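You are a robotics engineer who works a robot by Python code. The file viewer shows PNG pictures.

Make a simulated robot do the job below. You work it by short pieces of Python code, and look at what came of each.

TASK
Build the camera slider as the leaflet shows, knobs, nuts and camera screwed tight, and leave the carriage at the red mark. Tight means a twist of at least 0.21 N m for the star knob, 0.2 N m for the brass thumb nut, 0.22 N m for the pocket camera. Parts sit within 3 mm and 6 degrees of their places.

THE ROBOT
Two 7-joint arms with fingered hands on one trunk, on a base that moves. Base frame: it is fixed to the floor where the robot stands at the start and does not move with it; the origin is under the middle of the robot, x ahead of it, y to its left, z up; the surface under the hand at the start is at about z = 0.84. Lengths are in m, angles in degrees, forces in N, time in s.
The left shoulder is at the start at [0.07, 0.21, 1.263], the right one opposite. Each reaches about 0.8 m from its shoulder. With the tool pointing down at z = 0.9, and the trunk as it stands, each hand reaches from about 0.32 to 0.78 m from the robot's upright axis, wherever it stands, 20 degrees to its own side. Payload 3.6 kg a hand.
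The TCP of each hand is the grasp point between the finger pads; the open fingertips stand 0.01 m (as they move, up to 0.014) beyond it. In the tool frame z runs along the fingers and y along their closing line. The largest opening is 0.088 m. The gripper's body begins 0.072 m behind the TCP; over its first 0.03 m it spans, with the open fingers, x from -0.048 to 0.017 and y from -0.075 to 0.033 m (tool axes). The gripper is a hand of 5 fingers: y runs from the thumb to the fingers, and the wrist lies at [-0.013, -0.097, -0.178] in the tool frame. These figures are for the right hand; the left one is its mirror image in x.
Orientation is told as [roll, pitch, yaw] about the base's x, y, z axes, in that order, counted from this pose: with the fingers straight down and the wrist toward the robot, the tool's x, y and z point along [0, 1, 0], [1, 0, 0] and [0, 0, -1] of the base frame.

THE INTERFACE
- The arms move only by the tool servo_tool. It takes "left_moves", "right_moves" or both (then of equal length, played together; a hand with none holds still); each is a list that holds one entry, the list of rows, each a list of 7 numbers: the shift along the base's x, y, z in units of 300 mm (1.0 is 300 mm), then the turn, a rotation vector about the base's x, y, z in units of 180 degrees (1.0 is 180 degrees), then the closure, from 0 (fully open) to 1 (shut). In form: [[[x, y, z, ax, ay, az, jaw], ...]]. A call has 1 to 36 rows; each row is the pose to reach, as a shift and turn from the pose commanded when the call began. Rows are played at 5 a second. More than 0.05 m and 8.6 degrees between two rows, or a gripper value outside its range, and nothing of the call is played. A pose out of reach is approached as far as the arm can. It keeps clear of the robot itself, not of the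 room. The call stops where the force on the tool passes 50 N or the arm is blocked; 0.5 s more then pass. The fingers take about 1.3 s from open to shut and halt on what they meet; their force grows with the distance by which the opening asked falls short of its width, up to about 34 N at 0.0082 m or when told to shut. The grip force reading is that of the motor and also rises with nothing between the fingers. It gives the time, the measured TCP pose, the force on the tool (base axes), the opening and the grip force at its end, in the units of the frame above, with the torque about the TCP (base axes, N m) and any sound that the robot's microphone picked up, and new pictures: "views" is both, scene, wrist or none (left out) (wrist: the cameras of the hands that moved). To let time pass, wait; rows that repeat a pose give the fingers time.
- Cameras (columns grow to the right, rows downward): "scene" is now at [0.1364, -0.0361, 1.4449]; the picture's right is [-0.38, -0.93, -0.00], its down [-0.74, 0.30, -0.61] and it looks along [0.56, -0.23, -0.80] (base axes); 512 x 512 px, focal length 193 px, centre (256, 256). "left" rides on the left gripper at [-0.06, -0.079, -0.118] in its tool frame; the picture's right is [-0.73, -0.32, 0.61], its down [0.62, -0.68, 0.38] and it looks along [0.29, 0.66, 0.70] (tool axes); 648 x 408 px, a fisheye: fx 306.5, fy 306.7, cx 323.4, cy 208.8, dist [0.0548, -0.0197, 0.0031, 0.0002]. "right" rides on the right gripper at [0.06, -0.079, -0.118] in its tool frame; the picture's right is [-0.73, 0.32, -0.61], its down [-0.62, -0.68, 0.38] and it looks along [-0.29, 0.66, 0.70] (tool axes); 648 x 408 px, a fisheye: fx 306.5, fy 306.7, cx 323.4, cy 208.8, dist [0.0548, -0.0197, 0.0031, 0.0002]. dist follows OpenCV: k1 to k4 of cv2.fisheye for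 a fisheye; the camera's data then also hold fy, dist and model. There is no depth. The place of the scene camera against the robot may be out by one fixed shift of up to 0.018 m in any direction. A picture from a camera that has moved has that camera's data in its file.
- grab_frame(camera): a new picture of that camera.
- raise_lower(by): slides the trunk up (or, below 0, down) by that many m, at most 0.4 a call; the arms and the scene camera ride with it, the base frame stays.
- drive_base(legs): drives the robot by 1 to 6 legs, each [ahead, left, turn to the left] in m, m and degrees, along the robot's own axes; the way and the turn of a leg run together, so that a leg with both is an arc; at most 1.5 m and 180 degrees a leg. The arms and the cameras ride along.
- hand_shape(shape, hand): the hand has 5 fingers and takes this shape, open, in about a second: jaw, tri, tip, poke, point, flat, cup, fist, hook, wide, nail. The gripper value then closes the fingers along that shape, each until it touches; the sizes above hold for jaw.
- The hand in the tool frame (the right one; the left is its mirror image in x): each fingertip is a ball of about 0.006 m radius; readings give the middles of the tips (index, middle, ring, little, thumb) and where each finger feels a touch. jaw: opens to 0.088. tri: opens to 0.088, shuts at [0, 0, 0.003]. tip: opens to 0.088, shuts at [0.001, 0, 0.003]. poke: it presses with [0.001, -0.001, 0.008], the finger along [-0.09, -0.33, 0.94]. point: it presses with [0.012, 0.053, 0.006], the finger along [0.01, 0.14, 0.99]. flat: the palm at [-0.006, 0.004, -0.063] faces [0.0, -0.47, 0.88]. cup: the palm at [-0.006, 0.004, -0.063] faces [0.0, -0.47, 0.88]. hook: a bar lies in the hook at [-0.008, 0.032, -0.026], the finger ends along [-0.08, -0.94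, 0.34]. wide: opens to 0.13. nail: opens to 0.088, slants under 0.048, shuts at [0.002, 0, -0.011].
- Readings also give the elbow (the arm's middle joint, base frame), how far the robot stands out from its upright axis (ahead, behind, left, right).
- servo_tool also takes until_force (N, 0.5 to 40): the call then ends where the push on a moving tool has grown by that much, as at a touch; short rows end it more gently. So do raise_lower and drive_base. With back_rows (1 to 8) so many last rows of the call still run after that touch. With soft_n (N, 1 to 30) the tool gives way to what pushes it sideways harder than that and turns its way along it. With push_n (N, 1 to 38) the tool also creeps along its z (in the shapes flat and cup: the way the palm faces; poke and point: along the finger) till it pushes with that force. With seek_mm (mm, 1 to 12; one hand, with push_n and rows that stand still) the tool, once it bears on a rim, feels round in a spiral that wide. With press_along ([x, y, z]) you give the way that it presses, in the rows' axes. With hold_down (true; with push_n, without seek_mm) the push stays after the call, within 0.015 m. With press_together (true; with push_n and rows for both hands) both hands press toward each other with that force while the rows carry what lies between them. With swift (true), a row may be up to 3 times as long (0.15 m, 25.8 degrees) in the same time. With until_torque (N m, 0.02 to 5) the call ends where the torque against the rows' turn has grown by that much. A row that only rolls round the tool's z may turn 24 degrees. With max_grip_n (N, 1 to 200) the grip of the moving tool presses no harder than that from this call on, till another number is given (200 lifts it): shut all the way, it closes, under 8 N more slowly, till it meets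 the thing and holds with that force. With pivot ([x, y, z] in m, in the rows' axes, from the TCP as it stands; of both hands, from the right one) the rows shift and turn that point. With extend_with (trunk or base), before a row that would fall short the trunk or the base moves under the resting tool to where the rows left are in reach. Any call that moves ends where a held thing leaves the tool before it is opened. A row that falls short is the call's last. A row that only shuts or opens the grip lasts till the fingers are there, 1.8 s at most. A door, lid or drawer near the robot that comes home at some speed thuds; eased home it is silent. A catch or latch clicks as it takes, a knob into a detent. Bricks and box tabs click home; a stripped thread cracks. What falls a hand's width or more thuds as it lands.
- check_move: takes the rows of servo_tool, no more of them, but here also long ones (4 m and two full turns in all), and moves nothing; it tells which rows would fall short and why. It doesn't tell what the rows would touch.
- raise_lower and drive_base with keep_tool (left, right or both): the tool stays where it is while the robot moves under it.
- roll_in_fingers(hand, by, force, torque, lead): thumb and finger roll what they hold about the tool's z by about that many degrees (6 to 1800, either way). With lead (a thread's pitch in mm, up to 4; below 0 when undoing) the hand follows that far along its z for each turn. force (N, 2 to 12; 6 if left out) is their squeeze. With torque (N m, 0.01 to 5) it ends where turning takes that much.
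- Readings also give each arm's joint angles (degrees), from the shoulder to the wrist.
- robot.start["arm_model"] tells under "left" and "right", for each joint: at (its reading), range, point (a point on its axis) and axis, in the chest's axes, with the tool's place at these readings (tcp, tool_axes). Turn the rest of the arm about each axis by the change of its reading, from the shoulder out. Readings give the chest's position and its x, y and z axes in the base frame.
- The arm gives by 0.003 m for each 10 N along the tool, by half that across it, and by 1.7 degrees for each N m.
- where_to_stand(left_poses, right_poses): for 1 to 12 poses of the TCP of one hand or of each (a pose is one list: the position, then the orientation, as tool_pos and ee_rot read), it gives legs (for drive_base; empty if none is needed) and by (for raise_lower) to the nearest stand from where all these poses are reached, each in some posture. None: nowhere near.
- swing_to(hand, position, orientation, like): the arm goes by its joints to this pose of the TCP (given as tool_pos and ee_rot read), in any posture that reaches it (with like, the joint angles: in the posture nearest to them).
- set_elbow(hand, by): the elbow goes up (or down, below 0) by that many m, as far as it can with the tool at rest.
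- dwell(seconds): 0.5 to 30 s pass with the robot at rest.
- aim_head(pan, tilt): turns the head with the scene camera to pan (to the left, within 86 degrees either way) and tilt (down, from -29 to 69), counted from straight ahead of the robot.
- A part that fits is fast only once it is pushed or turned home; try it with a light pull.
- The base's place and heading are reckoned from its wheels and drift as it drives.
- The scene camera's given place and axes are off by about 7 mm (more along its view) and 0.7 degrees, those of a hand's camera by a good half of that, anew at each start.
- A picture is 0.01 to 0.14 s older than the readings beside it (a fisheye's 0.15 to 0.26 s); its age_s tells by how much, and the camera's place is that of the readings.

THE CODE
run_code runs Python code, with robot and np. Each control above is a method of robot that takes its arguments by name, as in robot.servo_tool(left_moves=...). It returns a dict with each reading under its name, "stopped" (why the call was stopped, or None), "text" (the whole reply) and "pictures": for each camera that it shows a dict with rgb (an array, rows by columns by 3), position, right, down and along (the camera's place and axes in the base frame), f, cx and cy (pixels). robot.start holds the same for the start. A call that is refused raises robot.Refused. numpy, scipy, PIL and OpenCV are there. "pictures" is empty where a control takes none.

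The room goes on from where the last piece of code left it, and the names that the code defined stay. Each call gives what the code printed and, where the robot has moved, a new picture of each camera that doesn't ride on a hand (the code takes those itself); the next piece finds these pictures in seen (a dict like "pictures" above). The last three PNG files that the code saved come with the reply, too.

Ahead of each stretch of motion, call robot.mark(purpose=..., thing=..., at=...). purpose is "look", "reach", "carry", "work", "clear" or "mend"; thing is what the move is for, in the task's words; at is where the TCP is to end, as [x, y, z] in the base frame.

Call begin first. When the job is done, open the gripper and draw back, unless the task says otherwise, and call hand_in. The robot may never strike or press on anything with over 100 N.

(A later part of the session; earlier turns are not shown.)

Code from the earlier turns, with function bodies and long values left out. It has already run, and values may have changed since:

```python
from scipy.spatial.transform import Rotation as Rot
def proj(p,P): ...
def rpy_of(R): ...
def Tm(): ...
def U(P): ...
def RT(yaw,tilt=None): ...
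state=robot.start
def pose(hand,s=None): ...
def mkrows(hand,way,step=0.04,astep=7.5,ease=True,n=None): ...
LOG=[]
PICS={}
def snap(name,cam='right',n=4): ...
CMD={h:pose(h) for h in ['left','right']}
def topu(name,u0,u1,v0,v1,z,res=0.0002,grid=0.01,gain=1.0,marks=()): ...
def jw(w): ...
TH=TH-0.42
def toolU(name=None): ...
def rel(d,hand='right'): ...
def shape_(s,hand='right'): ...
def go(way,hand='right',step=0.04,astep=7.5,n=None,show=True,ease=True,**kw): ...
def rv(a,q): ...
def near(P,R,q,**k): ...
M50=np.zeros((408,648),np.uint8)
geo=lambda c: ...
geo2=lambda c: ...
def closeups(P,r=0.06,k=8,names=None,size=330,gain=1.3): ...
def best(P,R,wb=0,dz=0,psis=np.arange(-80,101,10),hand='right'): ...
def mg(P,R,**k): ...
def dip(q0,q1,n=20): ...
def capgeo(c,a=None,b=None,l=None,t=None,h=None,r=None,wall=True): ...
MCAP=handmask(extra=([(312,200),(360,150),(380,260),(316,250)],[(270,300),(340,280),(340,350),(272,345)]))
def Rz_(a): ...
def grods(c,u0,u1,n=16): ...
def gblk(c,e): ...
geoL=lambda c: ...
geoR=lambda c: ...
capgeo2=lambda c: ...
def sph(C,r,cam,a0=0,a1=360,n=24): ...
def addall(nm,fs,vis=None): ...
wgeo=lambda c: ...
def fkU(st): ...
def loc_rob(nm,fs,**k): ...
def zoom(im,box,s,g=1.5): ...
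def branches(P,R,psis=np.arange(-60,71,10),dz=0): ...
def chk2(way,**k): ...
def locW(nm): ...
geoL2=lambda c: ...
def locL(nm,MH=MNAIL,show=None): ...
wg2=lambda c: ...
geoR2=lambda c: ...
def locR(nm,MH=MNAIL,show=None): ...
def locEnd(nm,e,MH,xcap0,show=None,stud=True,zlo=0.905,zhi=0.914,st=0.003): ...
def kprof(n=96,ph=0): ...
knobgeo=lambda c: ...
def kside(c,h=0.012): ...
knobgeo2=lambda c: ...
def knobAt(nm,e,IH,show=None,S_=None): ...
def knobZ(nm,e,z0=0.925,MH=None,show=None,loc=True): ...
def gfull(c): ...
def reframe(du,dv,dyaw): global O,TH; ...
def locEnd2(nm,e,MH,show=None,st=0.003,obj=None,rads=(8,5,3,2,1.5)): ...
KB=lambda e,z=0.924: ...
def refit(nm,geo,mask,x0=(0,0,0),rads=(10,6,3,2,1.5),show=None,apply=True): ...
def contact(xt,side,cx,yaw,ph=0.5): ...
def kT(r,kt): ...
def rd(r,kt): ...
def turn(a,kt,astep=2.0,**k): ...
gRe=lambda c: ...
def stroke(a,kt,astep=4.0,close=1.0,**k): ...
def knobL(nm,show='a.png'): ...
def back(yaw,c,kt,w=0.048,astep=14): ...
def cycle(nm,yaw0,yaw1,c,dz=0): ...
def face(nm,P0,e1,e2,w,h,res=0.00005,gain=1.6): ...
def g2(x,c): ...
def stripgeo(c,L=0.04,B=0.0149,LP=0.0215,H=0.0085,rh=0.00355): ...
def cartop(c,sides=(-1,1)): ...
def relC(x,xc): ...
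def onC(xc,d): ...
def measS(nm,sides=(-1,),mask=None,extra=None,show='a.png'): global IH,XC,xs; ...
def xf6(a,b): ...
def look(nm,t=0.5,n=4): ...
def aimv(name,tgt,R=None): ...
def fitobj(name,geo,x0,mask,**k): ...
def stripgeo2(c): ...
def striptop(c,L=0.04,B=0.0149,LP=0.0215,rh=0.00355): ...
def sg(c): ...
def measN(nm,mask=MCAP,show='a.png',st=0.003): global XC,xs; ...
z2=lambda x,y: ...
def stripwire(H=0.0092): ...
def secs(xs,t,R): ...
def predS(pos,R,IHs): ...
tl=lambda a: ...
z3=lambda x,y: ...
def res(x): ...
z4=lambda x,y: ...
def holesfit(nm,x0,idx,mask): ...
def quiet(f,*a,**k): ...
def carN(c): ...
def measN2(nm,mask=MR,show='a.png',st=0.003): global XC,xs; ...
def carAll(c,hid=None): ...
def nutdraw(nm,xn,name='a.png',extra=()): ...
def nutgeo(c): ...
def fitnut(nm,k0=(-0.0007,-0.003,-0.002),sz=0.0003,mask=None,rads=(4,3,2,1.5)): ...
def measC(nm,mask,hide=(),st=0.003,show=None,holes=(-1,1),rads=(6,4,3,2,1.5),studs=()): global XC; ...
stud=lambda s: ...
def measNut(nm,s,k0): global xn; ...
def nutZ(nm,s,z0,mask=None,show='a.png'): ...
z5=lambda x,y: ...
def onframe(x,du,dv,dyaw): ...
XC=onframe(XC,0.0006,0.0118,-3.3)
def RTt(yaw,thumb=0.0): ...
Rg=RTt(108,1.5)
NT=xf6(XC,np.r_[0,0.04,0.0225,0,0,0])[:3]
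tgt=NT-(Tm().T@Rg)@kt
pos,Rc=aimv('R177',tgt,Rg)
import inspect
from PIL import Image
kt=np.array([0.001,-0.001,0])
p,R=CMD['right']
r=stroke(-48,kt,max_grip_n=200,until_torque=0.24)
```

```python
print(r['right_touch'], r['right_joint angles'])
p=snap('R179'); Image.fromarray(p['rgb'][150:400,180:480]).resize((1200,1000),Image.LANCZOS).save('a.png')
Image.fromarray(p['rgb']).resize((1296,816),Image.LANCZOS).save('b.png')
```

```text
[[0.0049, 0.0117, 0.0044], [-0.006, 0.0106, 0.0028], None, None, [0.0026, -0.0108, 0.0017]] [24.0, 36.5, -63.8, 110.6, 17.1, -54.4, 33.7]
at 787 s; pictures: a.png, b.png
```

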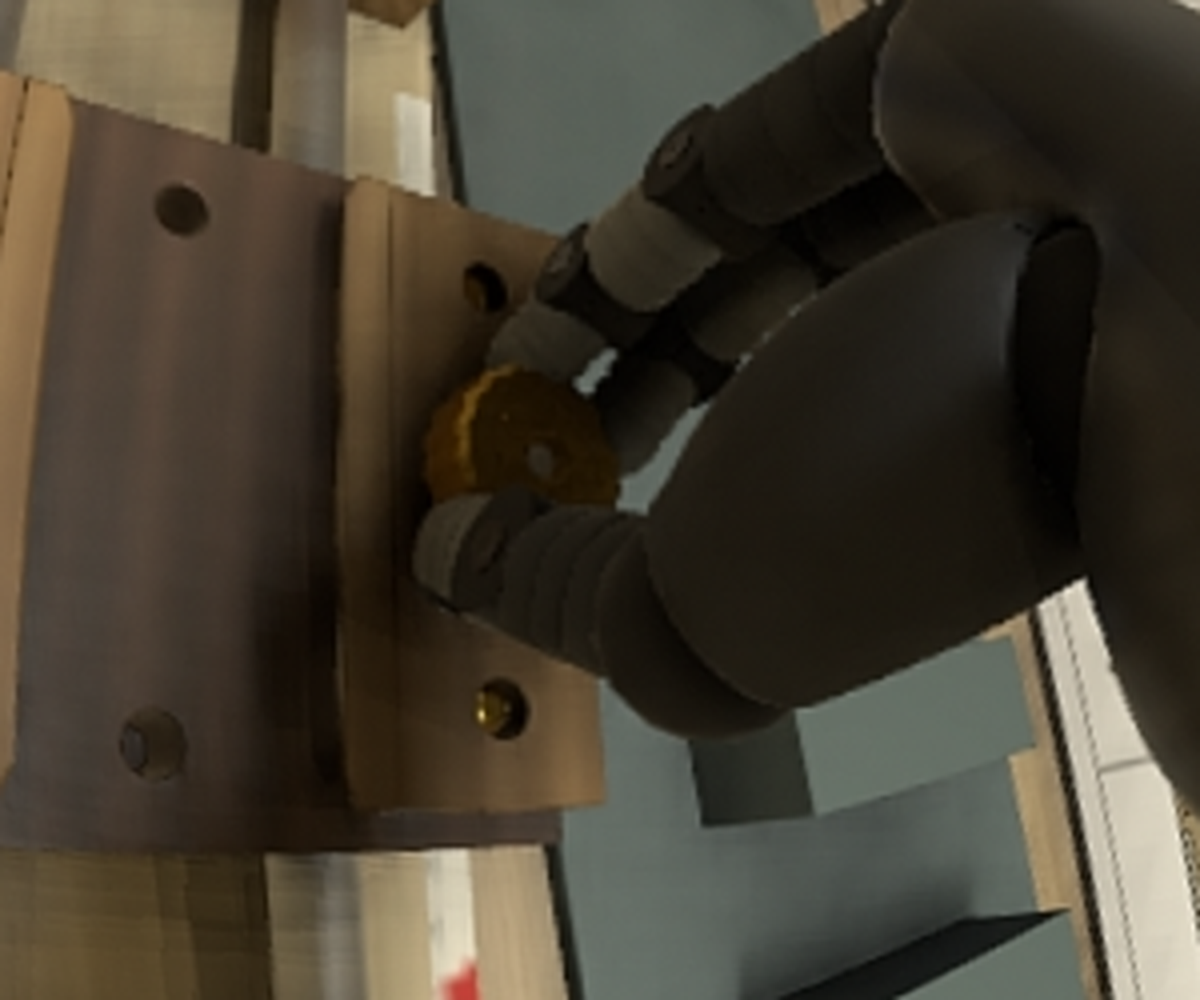

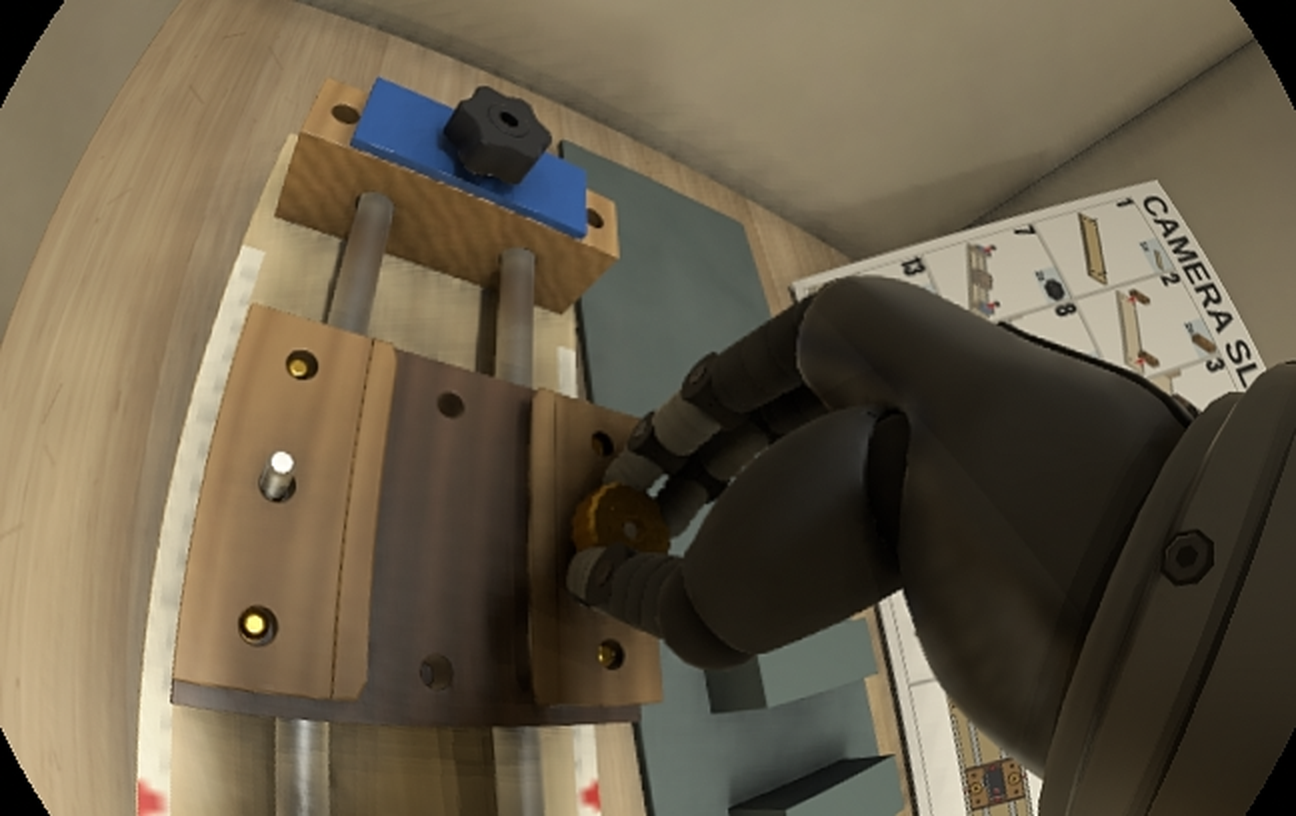

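```python
p,R=CMD['right']
r=turn(-20,kt,astep=4.0,until_torque=0.12); rd(r,kt); print(r['right_joint angles'],r['right_ft_torque'])
p=snap('R180',n=1); Image.fromarray(p['rgb'][150:400,180:480]).resize((1200,1000),Image.LANCZOS).save('a.png')
```

```text
t 788.3 None yaw 40.0 F [ 3.9 -2.4 -0.1] twist 0.07 w 0.0112 gf 33.7 tips [[6.5, 14.0, 4.2], [-8.6, 13.5, 3.3], [-23.4, 8.5, 0.5], [-2.2, -13.3, 1.2]] [True, True, False, False, True] []
[16.7, 29.8, -58.5, 111.8, 1.2, -67.4, 50.5] [0.05, -0.01, 0.07]
at 788 s; pictures: scene, a.png
```

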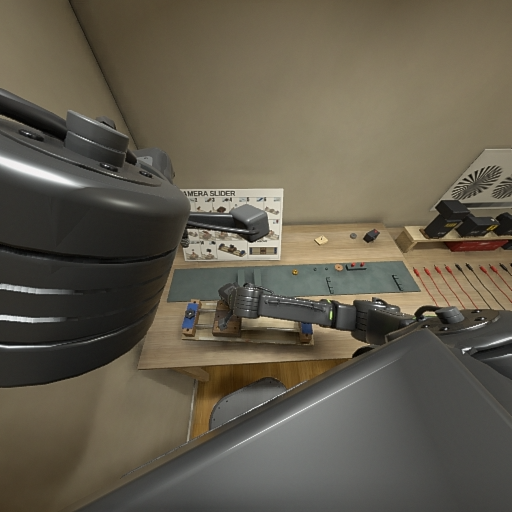

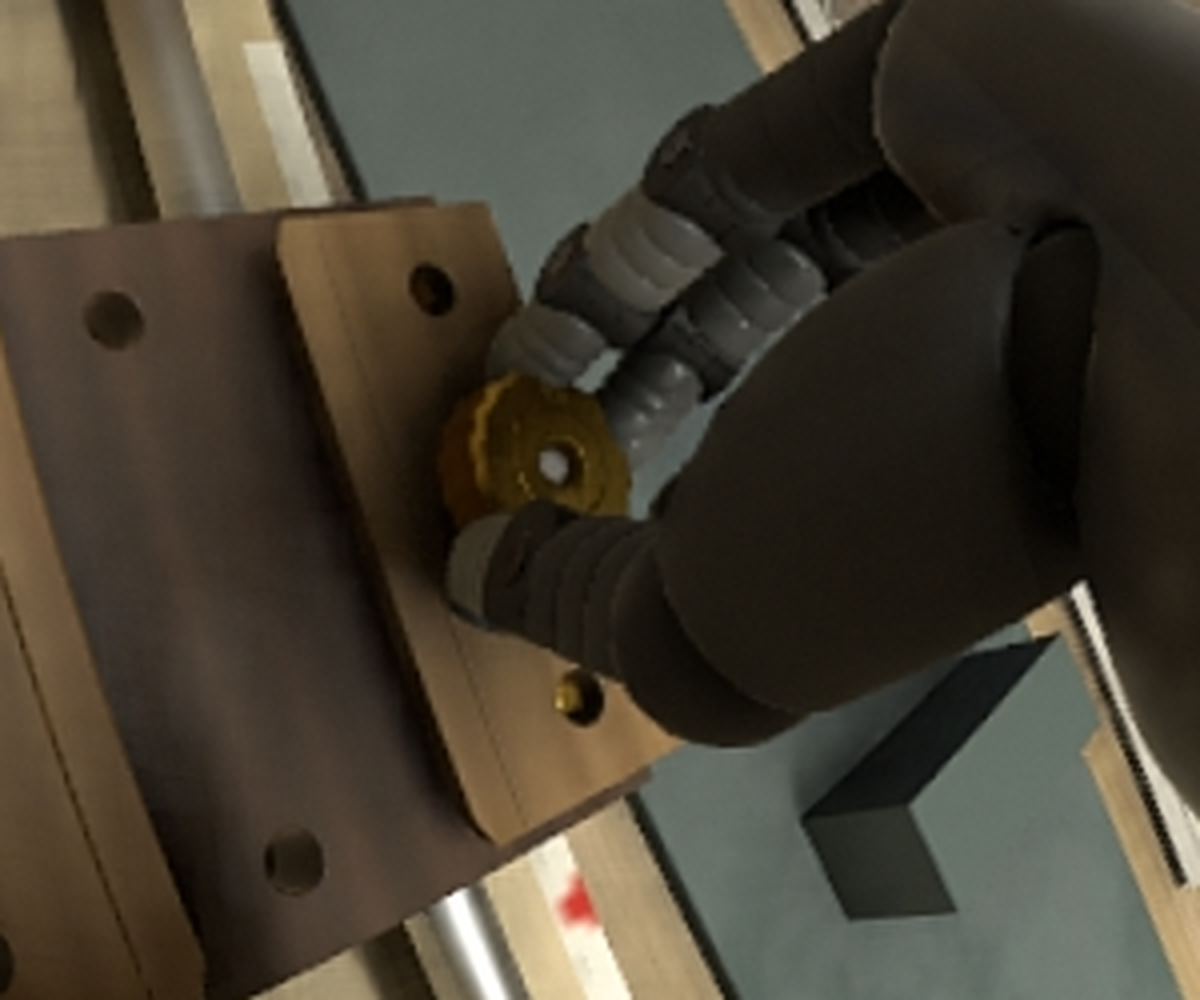

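```python
print(len(LOG), type(LOG[-1]))
def row(r):
    try:
        p,R=pose('right',r); F=np.array(r['right_ft_force'])@R
        return '%6.1f %-28s %s yaw %6.1f z %.4f F %s Tz %.2f w %.4f gf %.0f tips %s'%(r['t'],str(r['stopped'])[:28],r['right_shape'],rpy_of(R)[2]-TH,p[2],F.round(1),r['right_ft_torque'][2],r['right_grip_width'],r['right_finger_force'],np.round(np.array(r['right_fingertips'])[[0,1,4]][:,:2]*1000,1).tolist())
    except Exception as e: return str(e)
for r_ in LOG:
    if abs(r_['right_ft_torque'][2])>=0.06 and r_['right_finger_force']>10: print(row(r_))
print()
for r_ in LOG[-16:]: print(row(r_))
```

```text
278 <class 'dict'>
  86.5 None                         jaw yaw    7.1 z 0.8656 F [-0.1  4.  -0.3] Tz 0.10 w 0.0085 gf 12 tips [[4.8, 9.4], [-10.3, 9.7], [0.1, -10.5]]
 178.7 None                         jaw yaw   11.1 z 0.8810 F [ 0.4 -0.9  0.1] Tz 0.07 w 0.0054 gf 12 tips [[4.5, 8.8], [-9.0, 8.0], [1.4, -10.4]]
 182.5 None                         jaw yaw   11.1 z 0.8840 F [-2.2  0.3  1.9] Tz 0.07 w 0.0045 gf 12 tips [[4.9, 9.6], [-10.3, 8.3], [0.8, -10.9]]
 440.1 None                         tip yaw   63.1 z 0.9205 F [-0.7 -0.4  0.1] Tz 0.06 w 0.0250 gf 25 tips [[0.4, 16.6], [-6.6, -2.8], [-0.8, -19.8]]
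 454.3 None                         jaw yaw   83.9 z 0.9186 F [3.9 7.3 0.8] Tz 0.10 w 0.0106 gf 29 tips [[4.7, 4.6], [-9.4, 14.5], [6.2, 2.1]]
 461.1 None                         jaw yaw   79.9 z 0.9191 F [ 2.  -1.3 -0.9] Tz 0.06 w 0.0183 gf 24 tips [[4.9, 15.5], [-10.2, 19.2], [-1.0, -16.2]]
 462.1 None                         jaw yaw   76.1 z 0.9195 F [ 3.5 -0.9  0. ] Tz 0.15 w 0.0185 gf 25 tips [[6.1, 15.9], [-10.2, 19.2], [-1.2, -16.8]]
 462.9 None                         jaw yaw   72.1 z 0.9195 F [ 3.2  0.7 -0.1] Tz 0.17 w 0.0182 gf 24 tips [[6.1, 15.9], [-9.6, 20.3], [-1.2, -16.8]]
 463.9 None                         jaw yaw   68.1 z 0.9180 F [ 4.2  1.7 -0.6] Tz 0.20 w 0.0180 gf 24 tips [[6.1, 13.4], [-10.2, 17.8], [4.1, -13.8]]
 464.7 None                         jaw yaw   64.3 z 0.9188 F [4.3 1.4 0.4] Tz 0.14 w 0.0179 gf 24 tips [[6.2, 12.5], [-10.2, 17.8], [2.9, -14.6]]
 465.5 None                         jaw yaw   60.3 z 0.9194 F [6.2 2.3 0.1] Tz 0.11 w 0.0173 gf 24 tips [[6.2, 12.5], [-8.3, 18.9], [2.5, -15.2]]
 474.0 stopped in row 5 (right hand jaw yaw   79.7 z 0.9186 F [ 1.7  0.3 -0.2] Tz 0.31 w 0.0183 gf 35 tips [[3.3, 19.3], [-11.7, 17.3], [-7.1, -16.5]]
 585.3 stopped in row 16 (right han jaw yaw   58.3 z 0.9172 F [1.6 1.1 0.5] Tz 0.25 w 0.0155 gf 34 tips [[4.2, 18.1], [-10.3, 15.8], [0.2, -16.9]]
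 586.1 None                         jaw yaw   53.8 z 0.9171 F [0.9 2.  0.7] Tz 0.23 w 0.0155 gf 34 tips [[4.2, 18.1], [-10.3, 15.8], [0.2, -16.9]]
 587.7 None                         jaw yaw   38.6 z 0.9166 F [ 0.   1.1 -1.4] Tz 0.27 w 0.0154 gf 34 tips [[4.1, 17.1], [-8.7, 16.2], [-2.9, -17.6]]
 786.9 None                         jaw yaw   60.2 z 0.9187 F [ 0.9 -0.8  0.8] Tz 0.07 w 0.0114 gf 34 tips [[4.6, 14.1], [-8.7, 11.9], [3.6, -14.0]]
 788.3 None                         jaw yaw   40.0 z 0.9189 F [ 3.9 -2.4 -0.1] Tz 0.07 w 0.0112 gf 34 tips [[6.5, 14.0], [-8.6, 13.5], [-2.2, -13.3]]

 699.1 None                         tip yaw   93.5 z 0.9300 F [ 0.1 -0.5  0.1] Tz -0.02 w 0.0176 gf 6 tips [[-0.5, 12.9], [-6.8, -1.7], [0.8, -18.3]]
 700.3 stopped in row 4 (right hand tip yaw   93.5 z 0.9279 F [-0.2  0.4 -1.6] Tz 0.00 w 0.0164 gf 6 tips [[-0.5, 12.9], [-6.8, -1.7], [0.0, -18.6]]
 700.8 None                         tip yaw   93.5 z 0.9284 F [ 0.5  0.2 -1.6] Tz 0.03 w 0.0160 gf 6 tips [[-0.5, 12.9], [-6.8, -1.7], [0.6, -17.2]]
 701.9 None                         tip yaw   93.5 z 0.9287 F [ 0.2 -0.7 -0.2] Tz 0.00 w 0.0158 gf 6 tips [[-0.5, 12.9], [-6.8, -1.7], [0.6, -17.2]]
 704.1 stopped in row 8 (right hand tip yaw   93.5 z 0.9216 F [ 0.5  0.  -1. ] Tz -0.01 w 0.0166 gf 6 tips [[-0.5, 12.9], [-6.8, -1.7], [0.2, -17.3]]
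 704.6 None                         tip yaw   93.5 z 0.9216 F [ 1.2 -0.2 -0. ] Tz -0.02 w 0.0166 gf 6 tips [[-0.5, 12.9], [-6.8, -1.7], [0.2, -17.3]]
 752.3 None                         tip yaw   93.5 z 0.9182 F [ 0.3 -0.6  0.6] Tz -0.05 w 0.0256 gf 0 tips [[5.6, 18.2], [-7.3, -1.6], [-5.3, -20.2]]
 752.8 None                         tip yaw   93.5 z 0.9181 F [ 0.1 -0.6  0.4] Tz 0.00 w 0.0270 gf 0 tips [[-0.4, 19.8], [-7.4, -3.4], [0.5, -20.1]]
 776.6 it turns too hard, or the st tip yaw   93.5 z 0.9172 F [ 3.7 -1.  -1.5] Tz 0.12 w 0.0246 gf 0 tips [[8.6, 19.4], [-7.0, -2.3], [-7.1, -18.2]]
 777.6 None                         tip yaw   93.6 z 0.9173 F [ 0.4 -0.5 -0.2] Tz 0.02 w 0.0305 gf 0 tips [[0.1, 19.6], [-8.3, -3.8], [0.7, -20.8]]
 779.3 None                         tip yaw  107.7 z 0.9369 F [ 0.5 -0.  -0.7] Tz 0.00 w 0.0449 gf 0 tips [[-0.5, 28.3], [-8.3, -3.8], [0.0, -29.8]]
 780.2 None                         jaw yaw  107.6 z 0.9369 F [ 0.3 -0.3  0.1] Tz 0.01 w 0.0785 gf 0 tips [[4.3, 45.9], [-9.0, 44.1], [0.2, -49.1]]
 782.3 None                         jaw yaw  107.6 z 0.9189 F [ 0.2 -0.4  0.1] Tz -0.01 w 0.0433 gf 0 tips [[5.1, 27.2], [-8.7, 27.5], [-0.2, -27.1]]
 782.8 None                         jaw yaw  107.6 z 0.9190 F [-0.2 -0.1  0.3] Tz 0.00 w 0.0440 gf 0 tips [[5.1, 27.2], [-8.7, 27.5], [-0.2, -27.1]]
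 786.9 None                         jaw yaw   60.2 z 0.9187 F [ 0.9 -0.8  0.8] Tz 0.07 w 0.0114 gf 34 tips [[4.6, 14.1], [-8.7, 11.9], [3.6, -14.0]]
 788.3 None                         jaw yaw   40.0 z 0.9189 F [ 3.9 -2.4 -0.1] Tz 0.07 w 0.0112 gf 34 tips [[6.5, 14.0], [-8.6, 13.5], [-2.2, -13.3]]
at 788 s; pictures: none, as the robot has not moved
```

```python
p=snap('R180',n=8)
ims=[]
for nm in ['R178','R179','R180']:
    a=PICS[nm]['rgb'][230:305,272:347].astype(float); a=255*(a/255*1.6).clip(0,1)**0.7
    ims.append(np.array(Image.fromarray(a.astype(np.uint8)).resize((600,600),Image.BICUBIC)))
Image.fromarray(np.hstack(ims)).save('a.png')
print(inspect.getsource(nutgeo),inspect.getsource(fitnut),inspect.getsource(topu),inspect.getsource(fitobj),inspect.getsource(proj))
```

```text
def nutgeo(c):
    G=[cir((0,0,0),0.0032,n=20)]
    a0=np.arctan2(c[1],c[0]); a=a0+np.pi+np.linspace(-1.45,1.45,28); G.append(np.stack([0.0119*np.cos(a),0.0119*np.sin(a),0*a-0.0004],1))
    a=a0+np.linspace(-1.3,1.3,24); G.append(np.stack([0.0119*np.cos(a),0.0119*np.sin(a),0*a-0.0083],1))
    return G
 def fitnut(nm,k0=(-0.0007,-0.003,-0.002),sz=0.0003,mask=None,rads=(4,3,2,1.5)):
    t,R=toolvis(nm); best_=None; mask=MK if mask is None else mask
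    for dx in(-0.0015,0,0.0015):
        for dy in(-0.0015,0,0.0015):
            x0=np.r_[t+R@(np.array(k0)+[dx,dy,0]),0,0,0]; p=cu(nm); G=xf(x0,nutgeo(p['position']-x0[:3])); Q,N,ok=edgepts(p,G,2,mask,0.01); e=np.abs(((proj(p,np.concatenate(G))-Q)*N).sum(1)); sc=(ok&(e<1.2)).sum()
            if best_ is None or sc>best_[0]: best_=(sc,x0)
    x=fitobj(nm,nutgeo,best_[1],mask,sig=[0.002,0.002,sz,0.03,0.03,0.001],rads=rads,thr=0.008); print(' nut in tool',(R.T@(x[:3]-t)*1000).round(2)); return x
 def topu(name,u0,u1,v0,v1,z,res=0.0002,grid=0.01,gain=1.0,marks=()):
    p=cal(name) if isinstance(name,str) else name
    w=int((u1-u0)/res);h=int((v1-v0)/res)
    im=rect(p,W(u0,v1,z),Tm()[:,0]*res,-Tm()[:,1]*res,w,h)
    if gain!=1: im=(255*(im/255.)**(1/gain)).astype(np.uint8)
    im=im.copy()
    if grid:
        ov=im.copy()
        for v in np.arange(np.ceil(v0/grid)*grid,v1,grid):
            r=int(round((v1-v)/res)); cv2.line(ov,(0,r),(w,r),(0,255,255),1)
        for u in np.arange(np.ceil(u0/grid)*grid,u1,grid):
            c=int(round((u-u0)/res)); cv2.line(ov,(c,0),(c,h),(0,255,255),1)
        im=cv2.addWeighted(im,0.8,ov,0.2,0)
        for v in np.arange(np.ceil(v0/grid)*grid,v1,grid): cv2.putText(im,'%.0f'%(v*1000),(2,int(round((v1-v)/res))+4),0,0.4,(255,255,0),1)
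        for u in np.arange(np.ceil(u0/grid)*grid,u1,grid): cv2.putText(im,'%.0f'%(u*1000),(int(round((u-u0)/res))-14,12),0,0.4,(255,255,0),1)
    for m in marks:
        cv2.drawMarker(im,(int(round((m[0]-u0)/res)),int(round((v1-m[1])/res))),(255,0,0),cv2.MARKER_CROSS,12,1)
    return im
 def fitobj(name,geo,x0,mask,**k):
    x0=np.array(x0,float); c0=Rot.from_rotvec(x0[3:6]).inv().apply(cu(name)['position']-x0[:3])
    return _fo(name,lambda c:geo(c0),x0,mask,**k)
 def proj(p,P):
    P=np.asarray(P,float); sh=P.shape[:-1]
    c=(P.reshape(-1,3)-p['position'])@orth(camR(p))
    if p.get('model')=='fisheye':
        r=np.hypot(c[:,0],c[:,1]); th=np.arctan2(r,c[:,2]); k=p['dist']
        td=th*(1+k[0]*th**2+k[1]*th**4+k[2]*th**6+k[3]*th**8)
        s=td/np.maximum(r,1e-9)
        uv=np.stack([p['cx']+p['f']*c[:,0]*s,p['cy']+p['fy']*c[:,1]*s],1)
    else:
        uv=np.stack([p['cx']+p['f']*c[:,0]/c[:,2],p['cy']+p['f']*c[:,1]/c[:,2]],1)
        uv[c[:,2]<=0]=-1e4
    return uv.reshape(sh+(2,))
at 788 s; pictures: a.png
```

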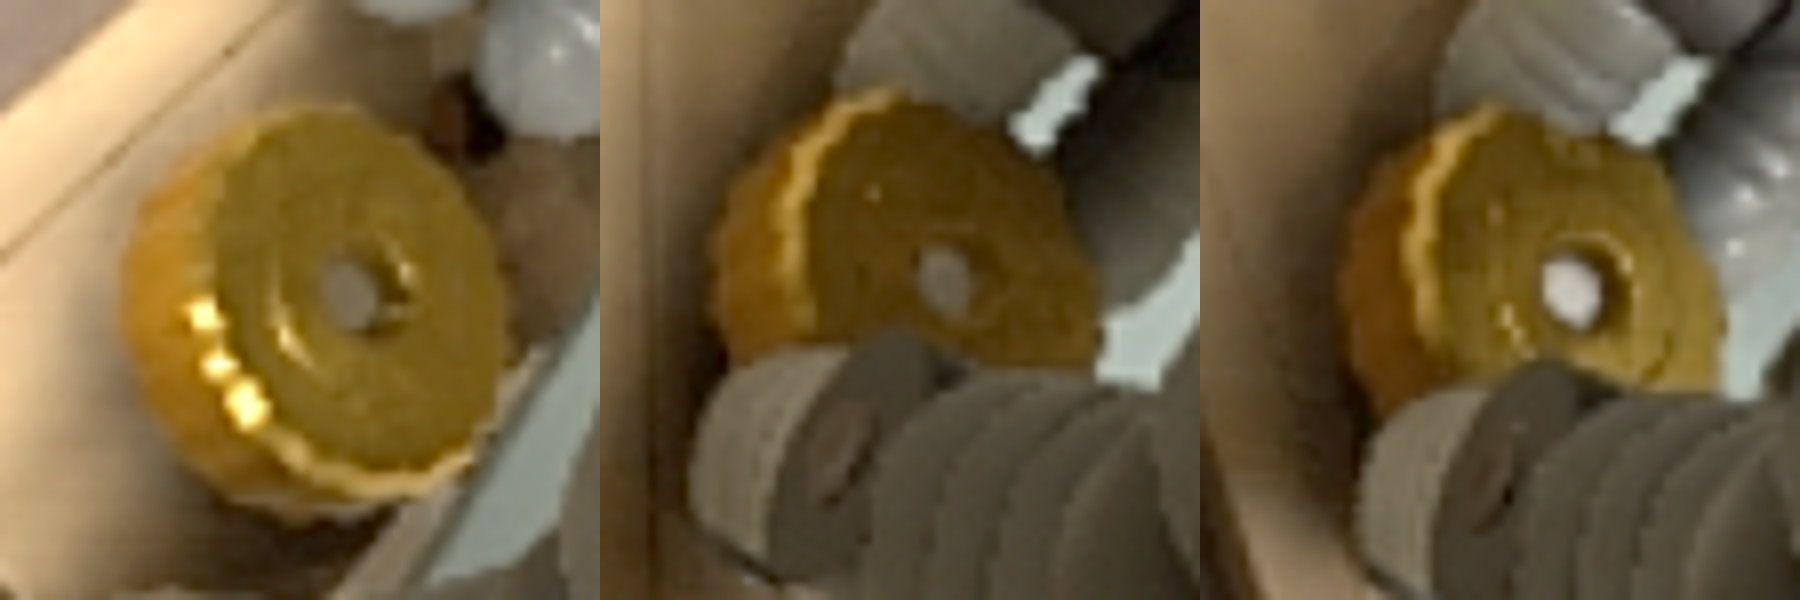

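```python
print([ (j['range']) for j in robot.start['arm_model']['right']['joints']] if 'joints' in robot.start['arm_model']['right'] else robot.start['arm_model']['right'])
p,R=CMD['right']
way=[(p,Rz_(a)@R,None) for a in range(-4,-41,-4)]
rows,last=mkrows('right',way,0.04,25)
print(robot.check_move(right_moves=[rows])['text'][:600])
```

```text
{'at': [25.72, 112.27, -20.02, 131.03, 86.65, -51.85, 40.47], 'range': [[-66.0, 170.0], [-23.0, 147.0], [-147.0, 147.0], [2.0, 144.0], [-164.0, 164.0], [-81.0, 81.0], [-172.0, 172.0]], 'point': [[0.0677, -0.1406, 0.0005], [0.0677, -0.2086, 0.0006], [0.0525, -0.2937, 0.0321], [0.0457, -0.4961, 0.1092], [0.1401, -0.4714, 0.1069], [0.3085, -0.3705, 0.0809], [0.3418, -0.3706, 0.0371]], 'axis': [[0.0, -1.0, 0.0014], [-0.9001, -0.0006, -0.4356], [-0.1651, -0.9249, 0.3424], [-0.0706, 0.3573, 0.9313], [0.8505, 0.5095, -0.131], [0.5163, -0.7606, 0.3937], [0.6047, -0.0018, -0.7965]], 'slides': [False, False, False, False, False, False, False], 'tcp': [0.4061, -0.3583, -0.0966], 'tool_axes': [[0.0009, 1.0, -0.0016], [1.0, -0.0009, 0.0036], [0.0036, -0.0016, -1.0]]}
every row is in reach
right fingertips at the last pose, as now bent (base frame): [[0.534, -0.054, 0.915], [0.528, -0.068, 0.916], [0.516, -0.078, 0.919], [0.512, -0.089, 0.929], [0.505, -0.05, 0.916]]
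at 788 s; pictures: scene
```

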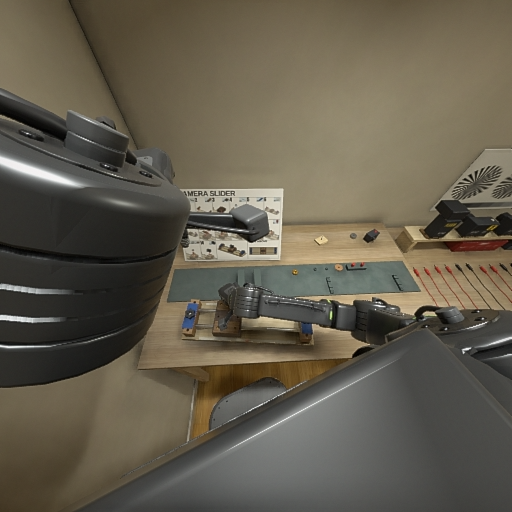

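```python
kt=np.array([0.0,-0.0005,0])
p,R=CMD['right']; c=p+R@kt; d=Tm()@np.array([-0.0008,0.0003,0]); way=[]
for i in range(1,7):
    Rn=Rz_(-4*i)@R; way.append((c+d*min(1,i/2)-Rn@kt,Rn,None))
r=go(way,astep=25,ease=False,show=False,until_torque=0.16); rd(r,kt); print(r['right_joint angles'],r['right_ft_torque'],r['right_touch'])
p=snap('R181',n=2); Image.fromarray(p['rgb'][150:400,180:480]).resize((1200,1000),Image.LANCZOS).save('a.png')
```

```text
t 790.3 None yaw 16.1 F [ 1.6 -2.5 -0.2] twist 0.13 w 0.0106 gf 33.8 tips [[6.5, 13.1, 3.9], [-8.6, 13.5, 3.3], [-23.4, 8.5, 0.5], [-1.9, -13.5, 1.7]] [True, True, False, False, True] []
[2.9, 12.1, -43.3, 109.4, -20.0, -79.8, 53.9] [0.01, 0.0, 0.13] [[0.0038, 0.0113, 0.0041], [-0.008, 0.0109, 0.0027], None, None, [-0.0006, -0.0108, 0.002]]
at 790 s; pictures: scene, a.png
```

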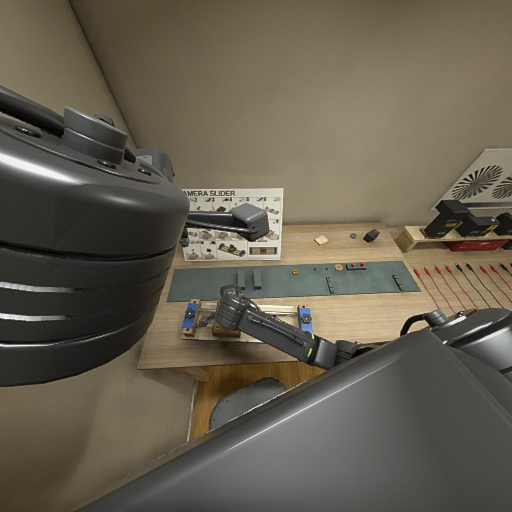

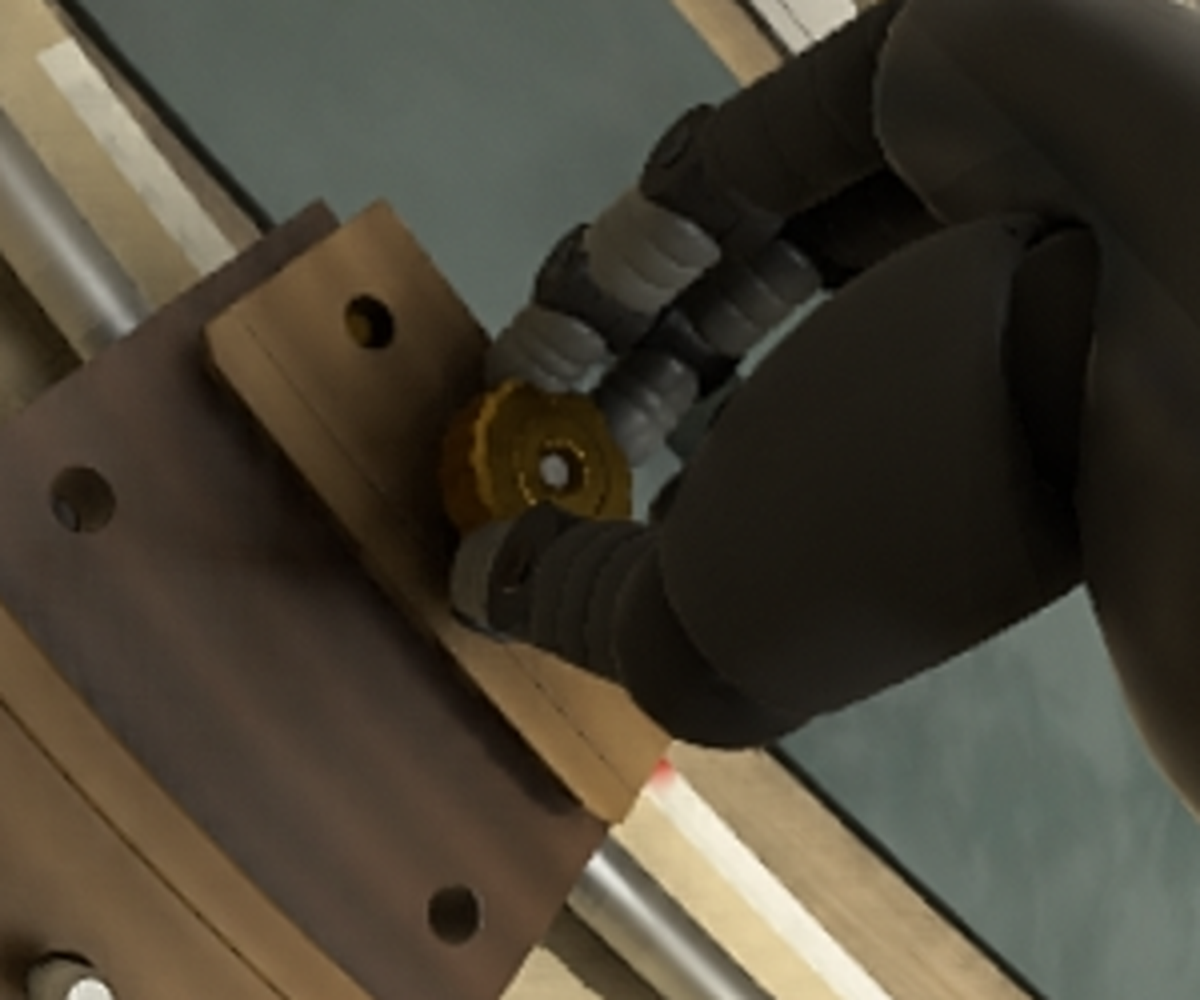

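```python
p,R=CMD['right']; kt0=np.array([-0.0015,0,0]); c=p+R@kt0
kt=np.array([0.0003,-0.0005,0])
c[2]-=0.0003
r=back(118,c,kt,w=0.044,astep=12); rd(r,kt); print(r['right_joint angles'])
look('R182'); x=nutZ('R182',1,0.0216,MCAP)
```

```text
t 794.5 None yaw 118.1 F [0.1 0.4 0.5] twist -0.01 w 0.0456 gf 0.1 tips [[4.9, 29.2, 3.5], [-8.5, 28.9, 3.3], [-22.6, 28.2, -0.4], [0.3, -29.9, 2.8]] [] []
[36.5, 35.0, -65.3, 93.3, 78.1, -55.7, -53.4]
fit n 294 med|e| 0.14 inl 0.91
 car [-67.55   0.9  896.29] [-0.05  0.02 -0.69] sd [0.07 0.08 0.15] strips [ 0.13  0.44  0.43 -0.01]
fit n 54 med|e| 0.27 inl 0.85
 obj mm [-67.14  40.72 917.93] deg [-0.02 -0.04  0.  ] sd [0.18 0.07 0.23] [0.17 0.17 0.06]
nut rel [-0.0729 39.8013 21.68  ] in tool [ 1.8832 -0.9989 -0.2209]
at 795 s; pictures: scene, b.png, a.png
```

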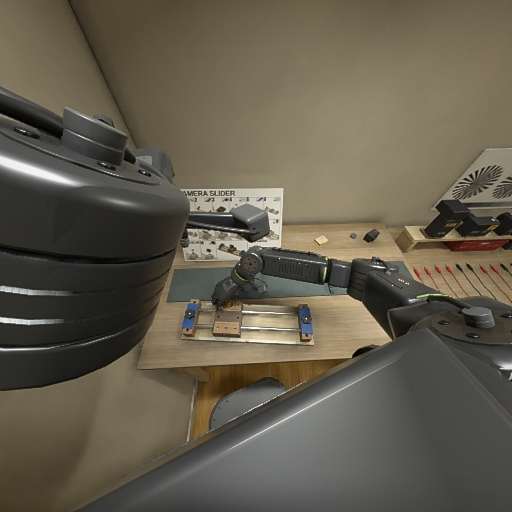

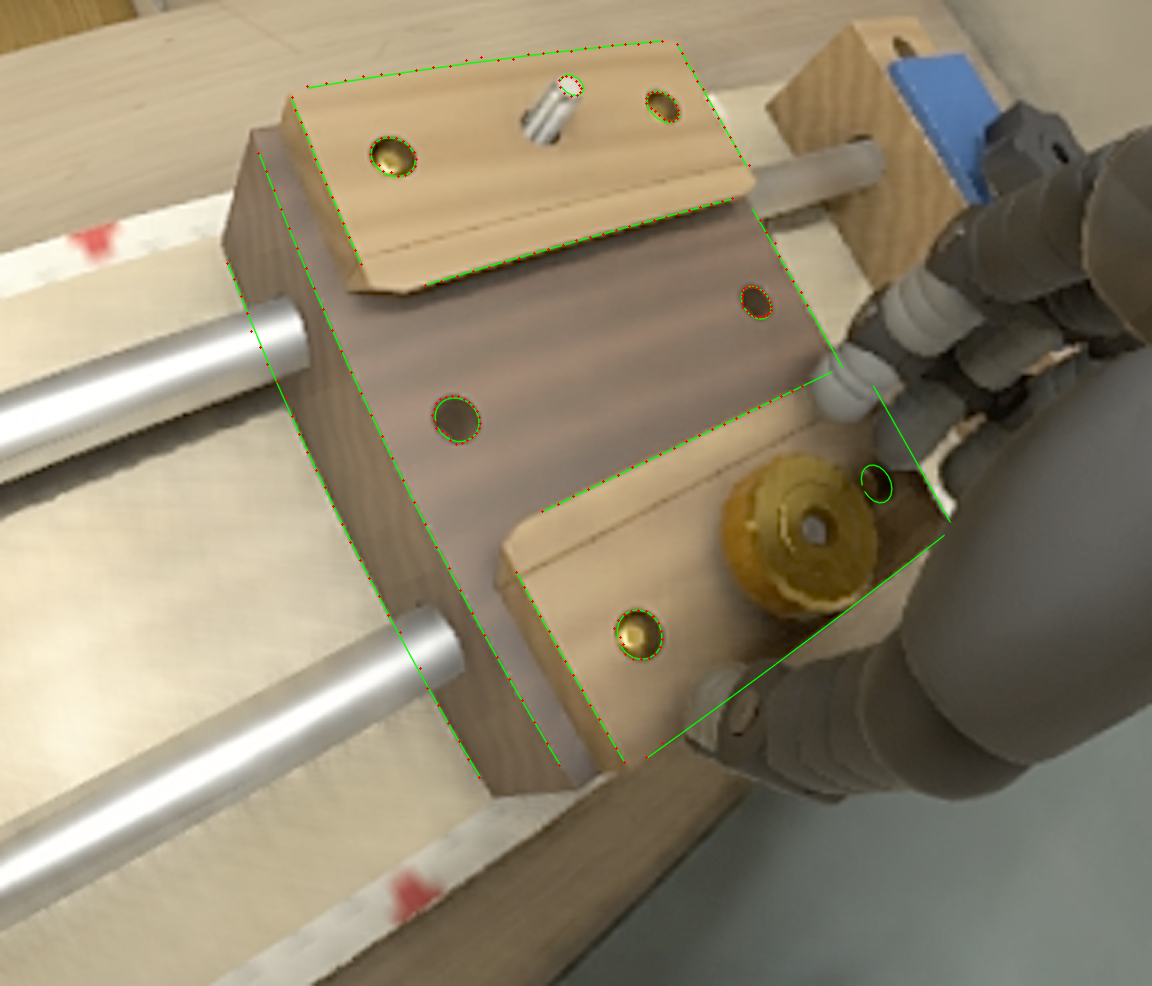

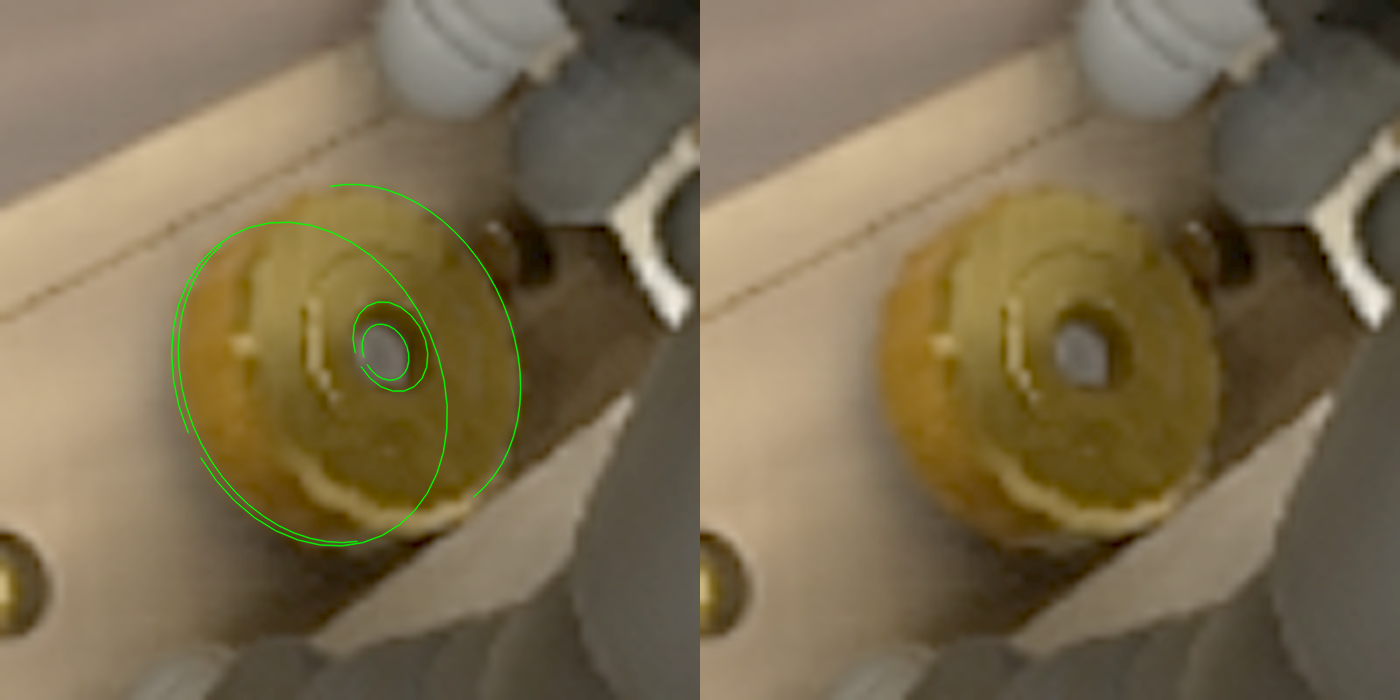

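```python
def stroke2(a,kt,d,astep=6.0,**k):
    """shift by d (tool axes) while closing, then turn about kt"""
    p,R=CMD['right']; p=p+R@np.array(d); c=p+R@np.array(kt); way=[(p,R,None),(p,R,1.0)]; n=int(np.ceil(abs(a)/astep))
    for i in range(1,n+1):
        Rn=Rz_(a*i/n)@R; way.append((c-Rn@np.array(kt),Rn,None))
    return go(way,astep=25,ease=False,show=False,**k)
kt=np.array([0.0,-0.0005,0])
r=stroke2(-84,kt,[0.0017,-0.0005,0.0005],max_grip_n=200,until_torque=0.23); rd(r,kt); print(r['right_joint angles'],r['right_ft_torque'],r['right_touch'])
p=snap('R183',n=1); Image.fromarray(p['rgb'][150:400,180:480]).resize((1200,1000),Image.LANCZOS).save('a.png')
```

```text
t 799.9 stopped in row 11 (right hand): the torque grew by the amount asked; the commanded pose is now the measured one yaw 71.4 F [ 0.5 -0.9  0.7] twist 0.27 w 0.0082 gf 34.5 tips [[6.7, 14.9, 3.9], [-10.8, 11.0, 3.1], [-22.9, 6.3, -0.7], [2.5, -12.9, 1.8]] [True, True, False, False, True] []
[19.2, 35.1, -55.2, 108.8, 29.2, -51.8, 10.7] [0.05, -0.03, 0.27] [[0.0051, 0.0126, 0.0037], [-0.0086, 0.0086, 0.0013], None, None, [0.0032, -0.0098, 0.0018]]
at 800 s; pictures: scene, a.png
```

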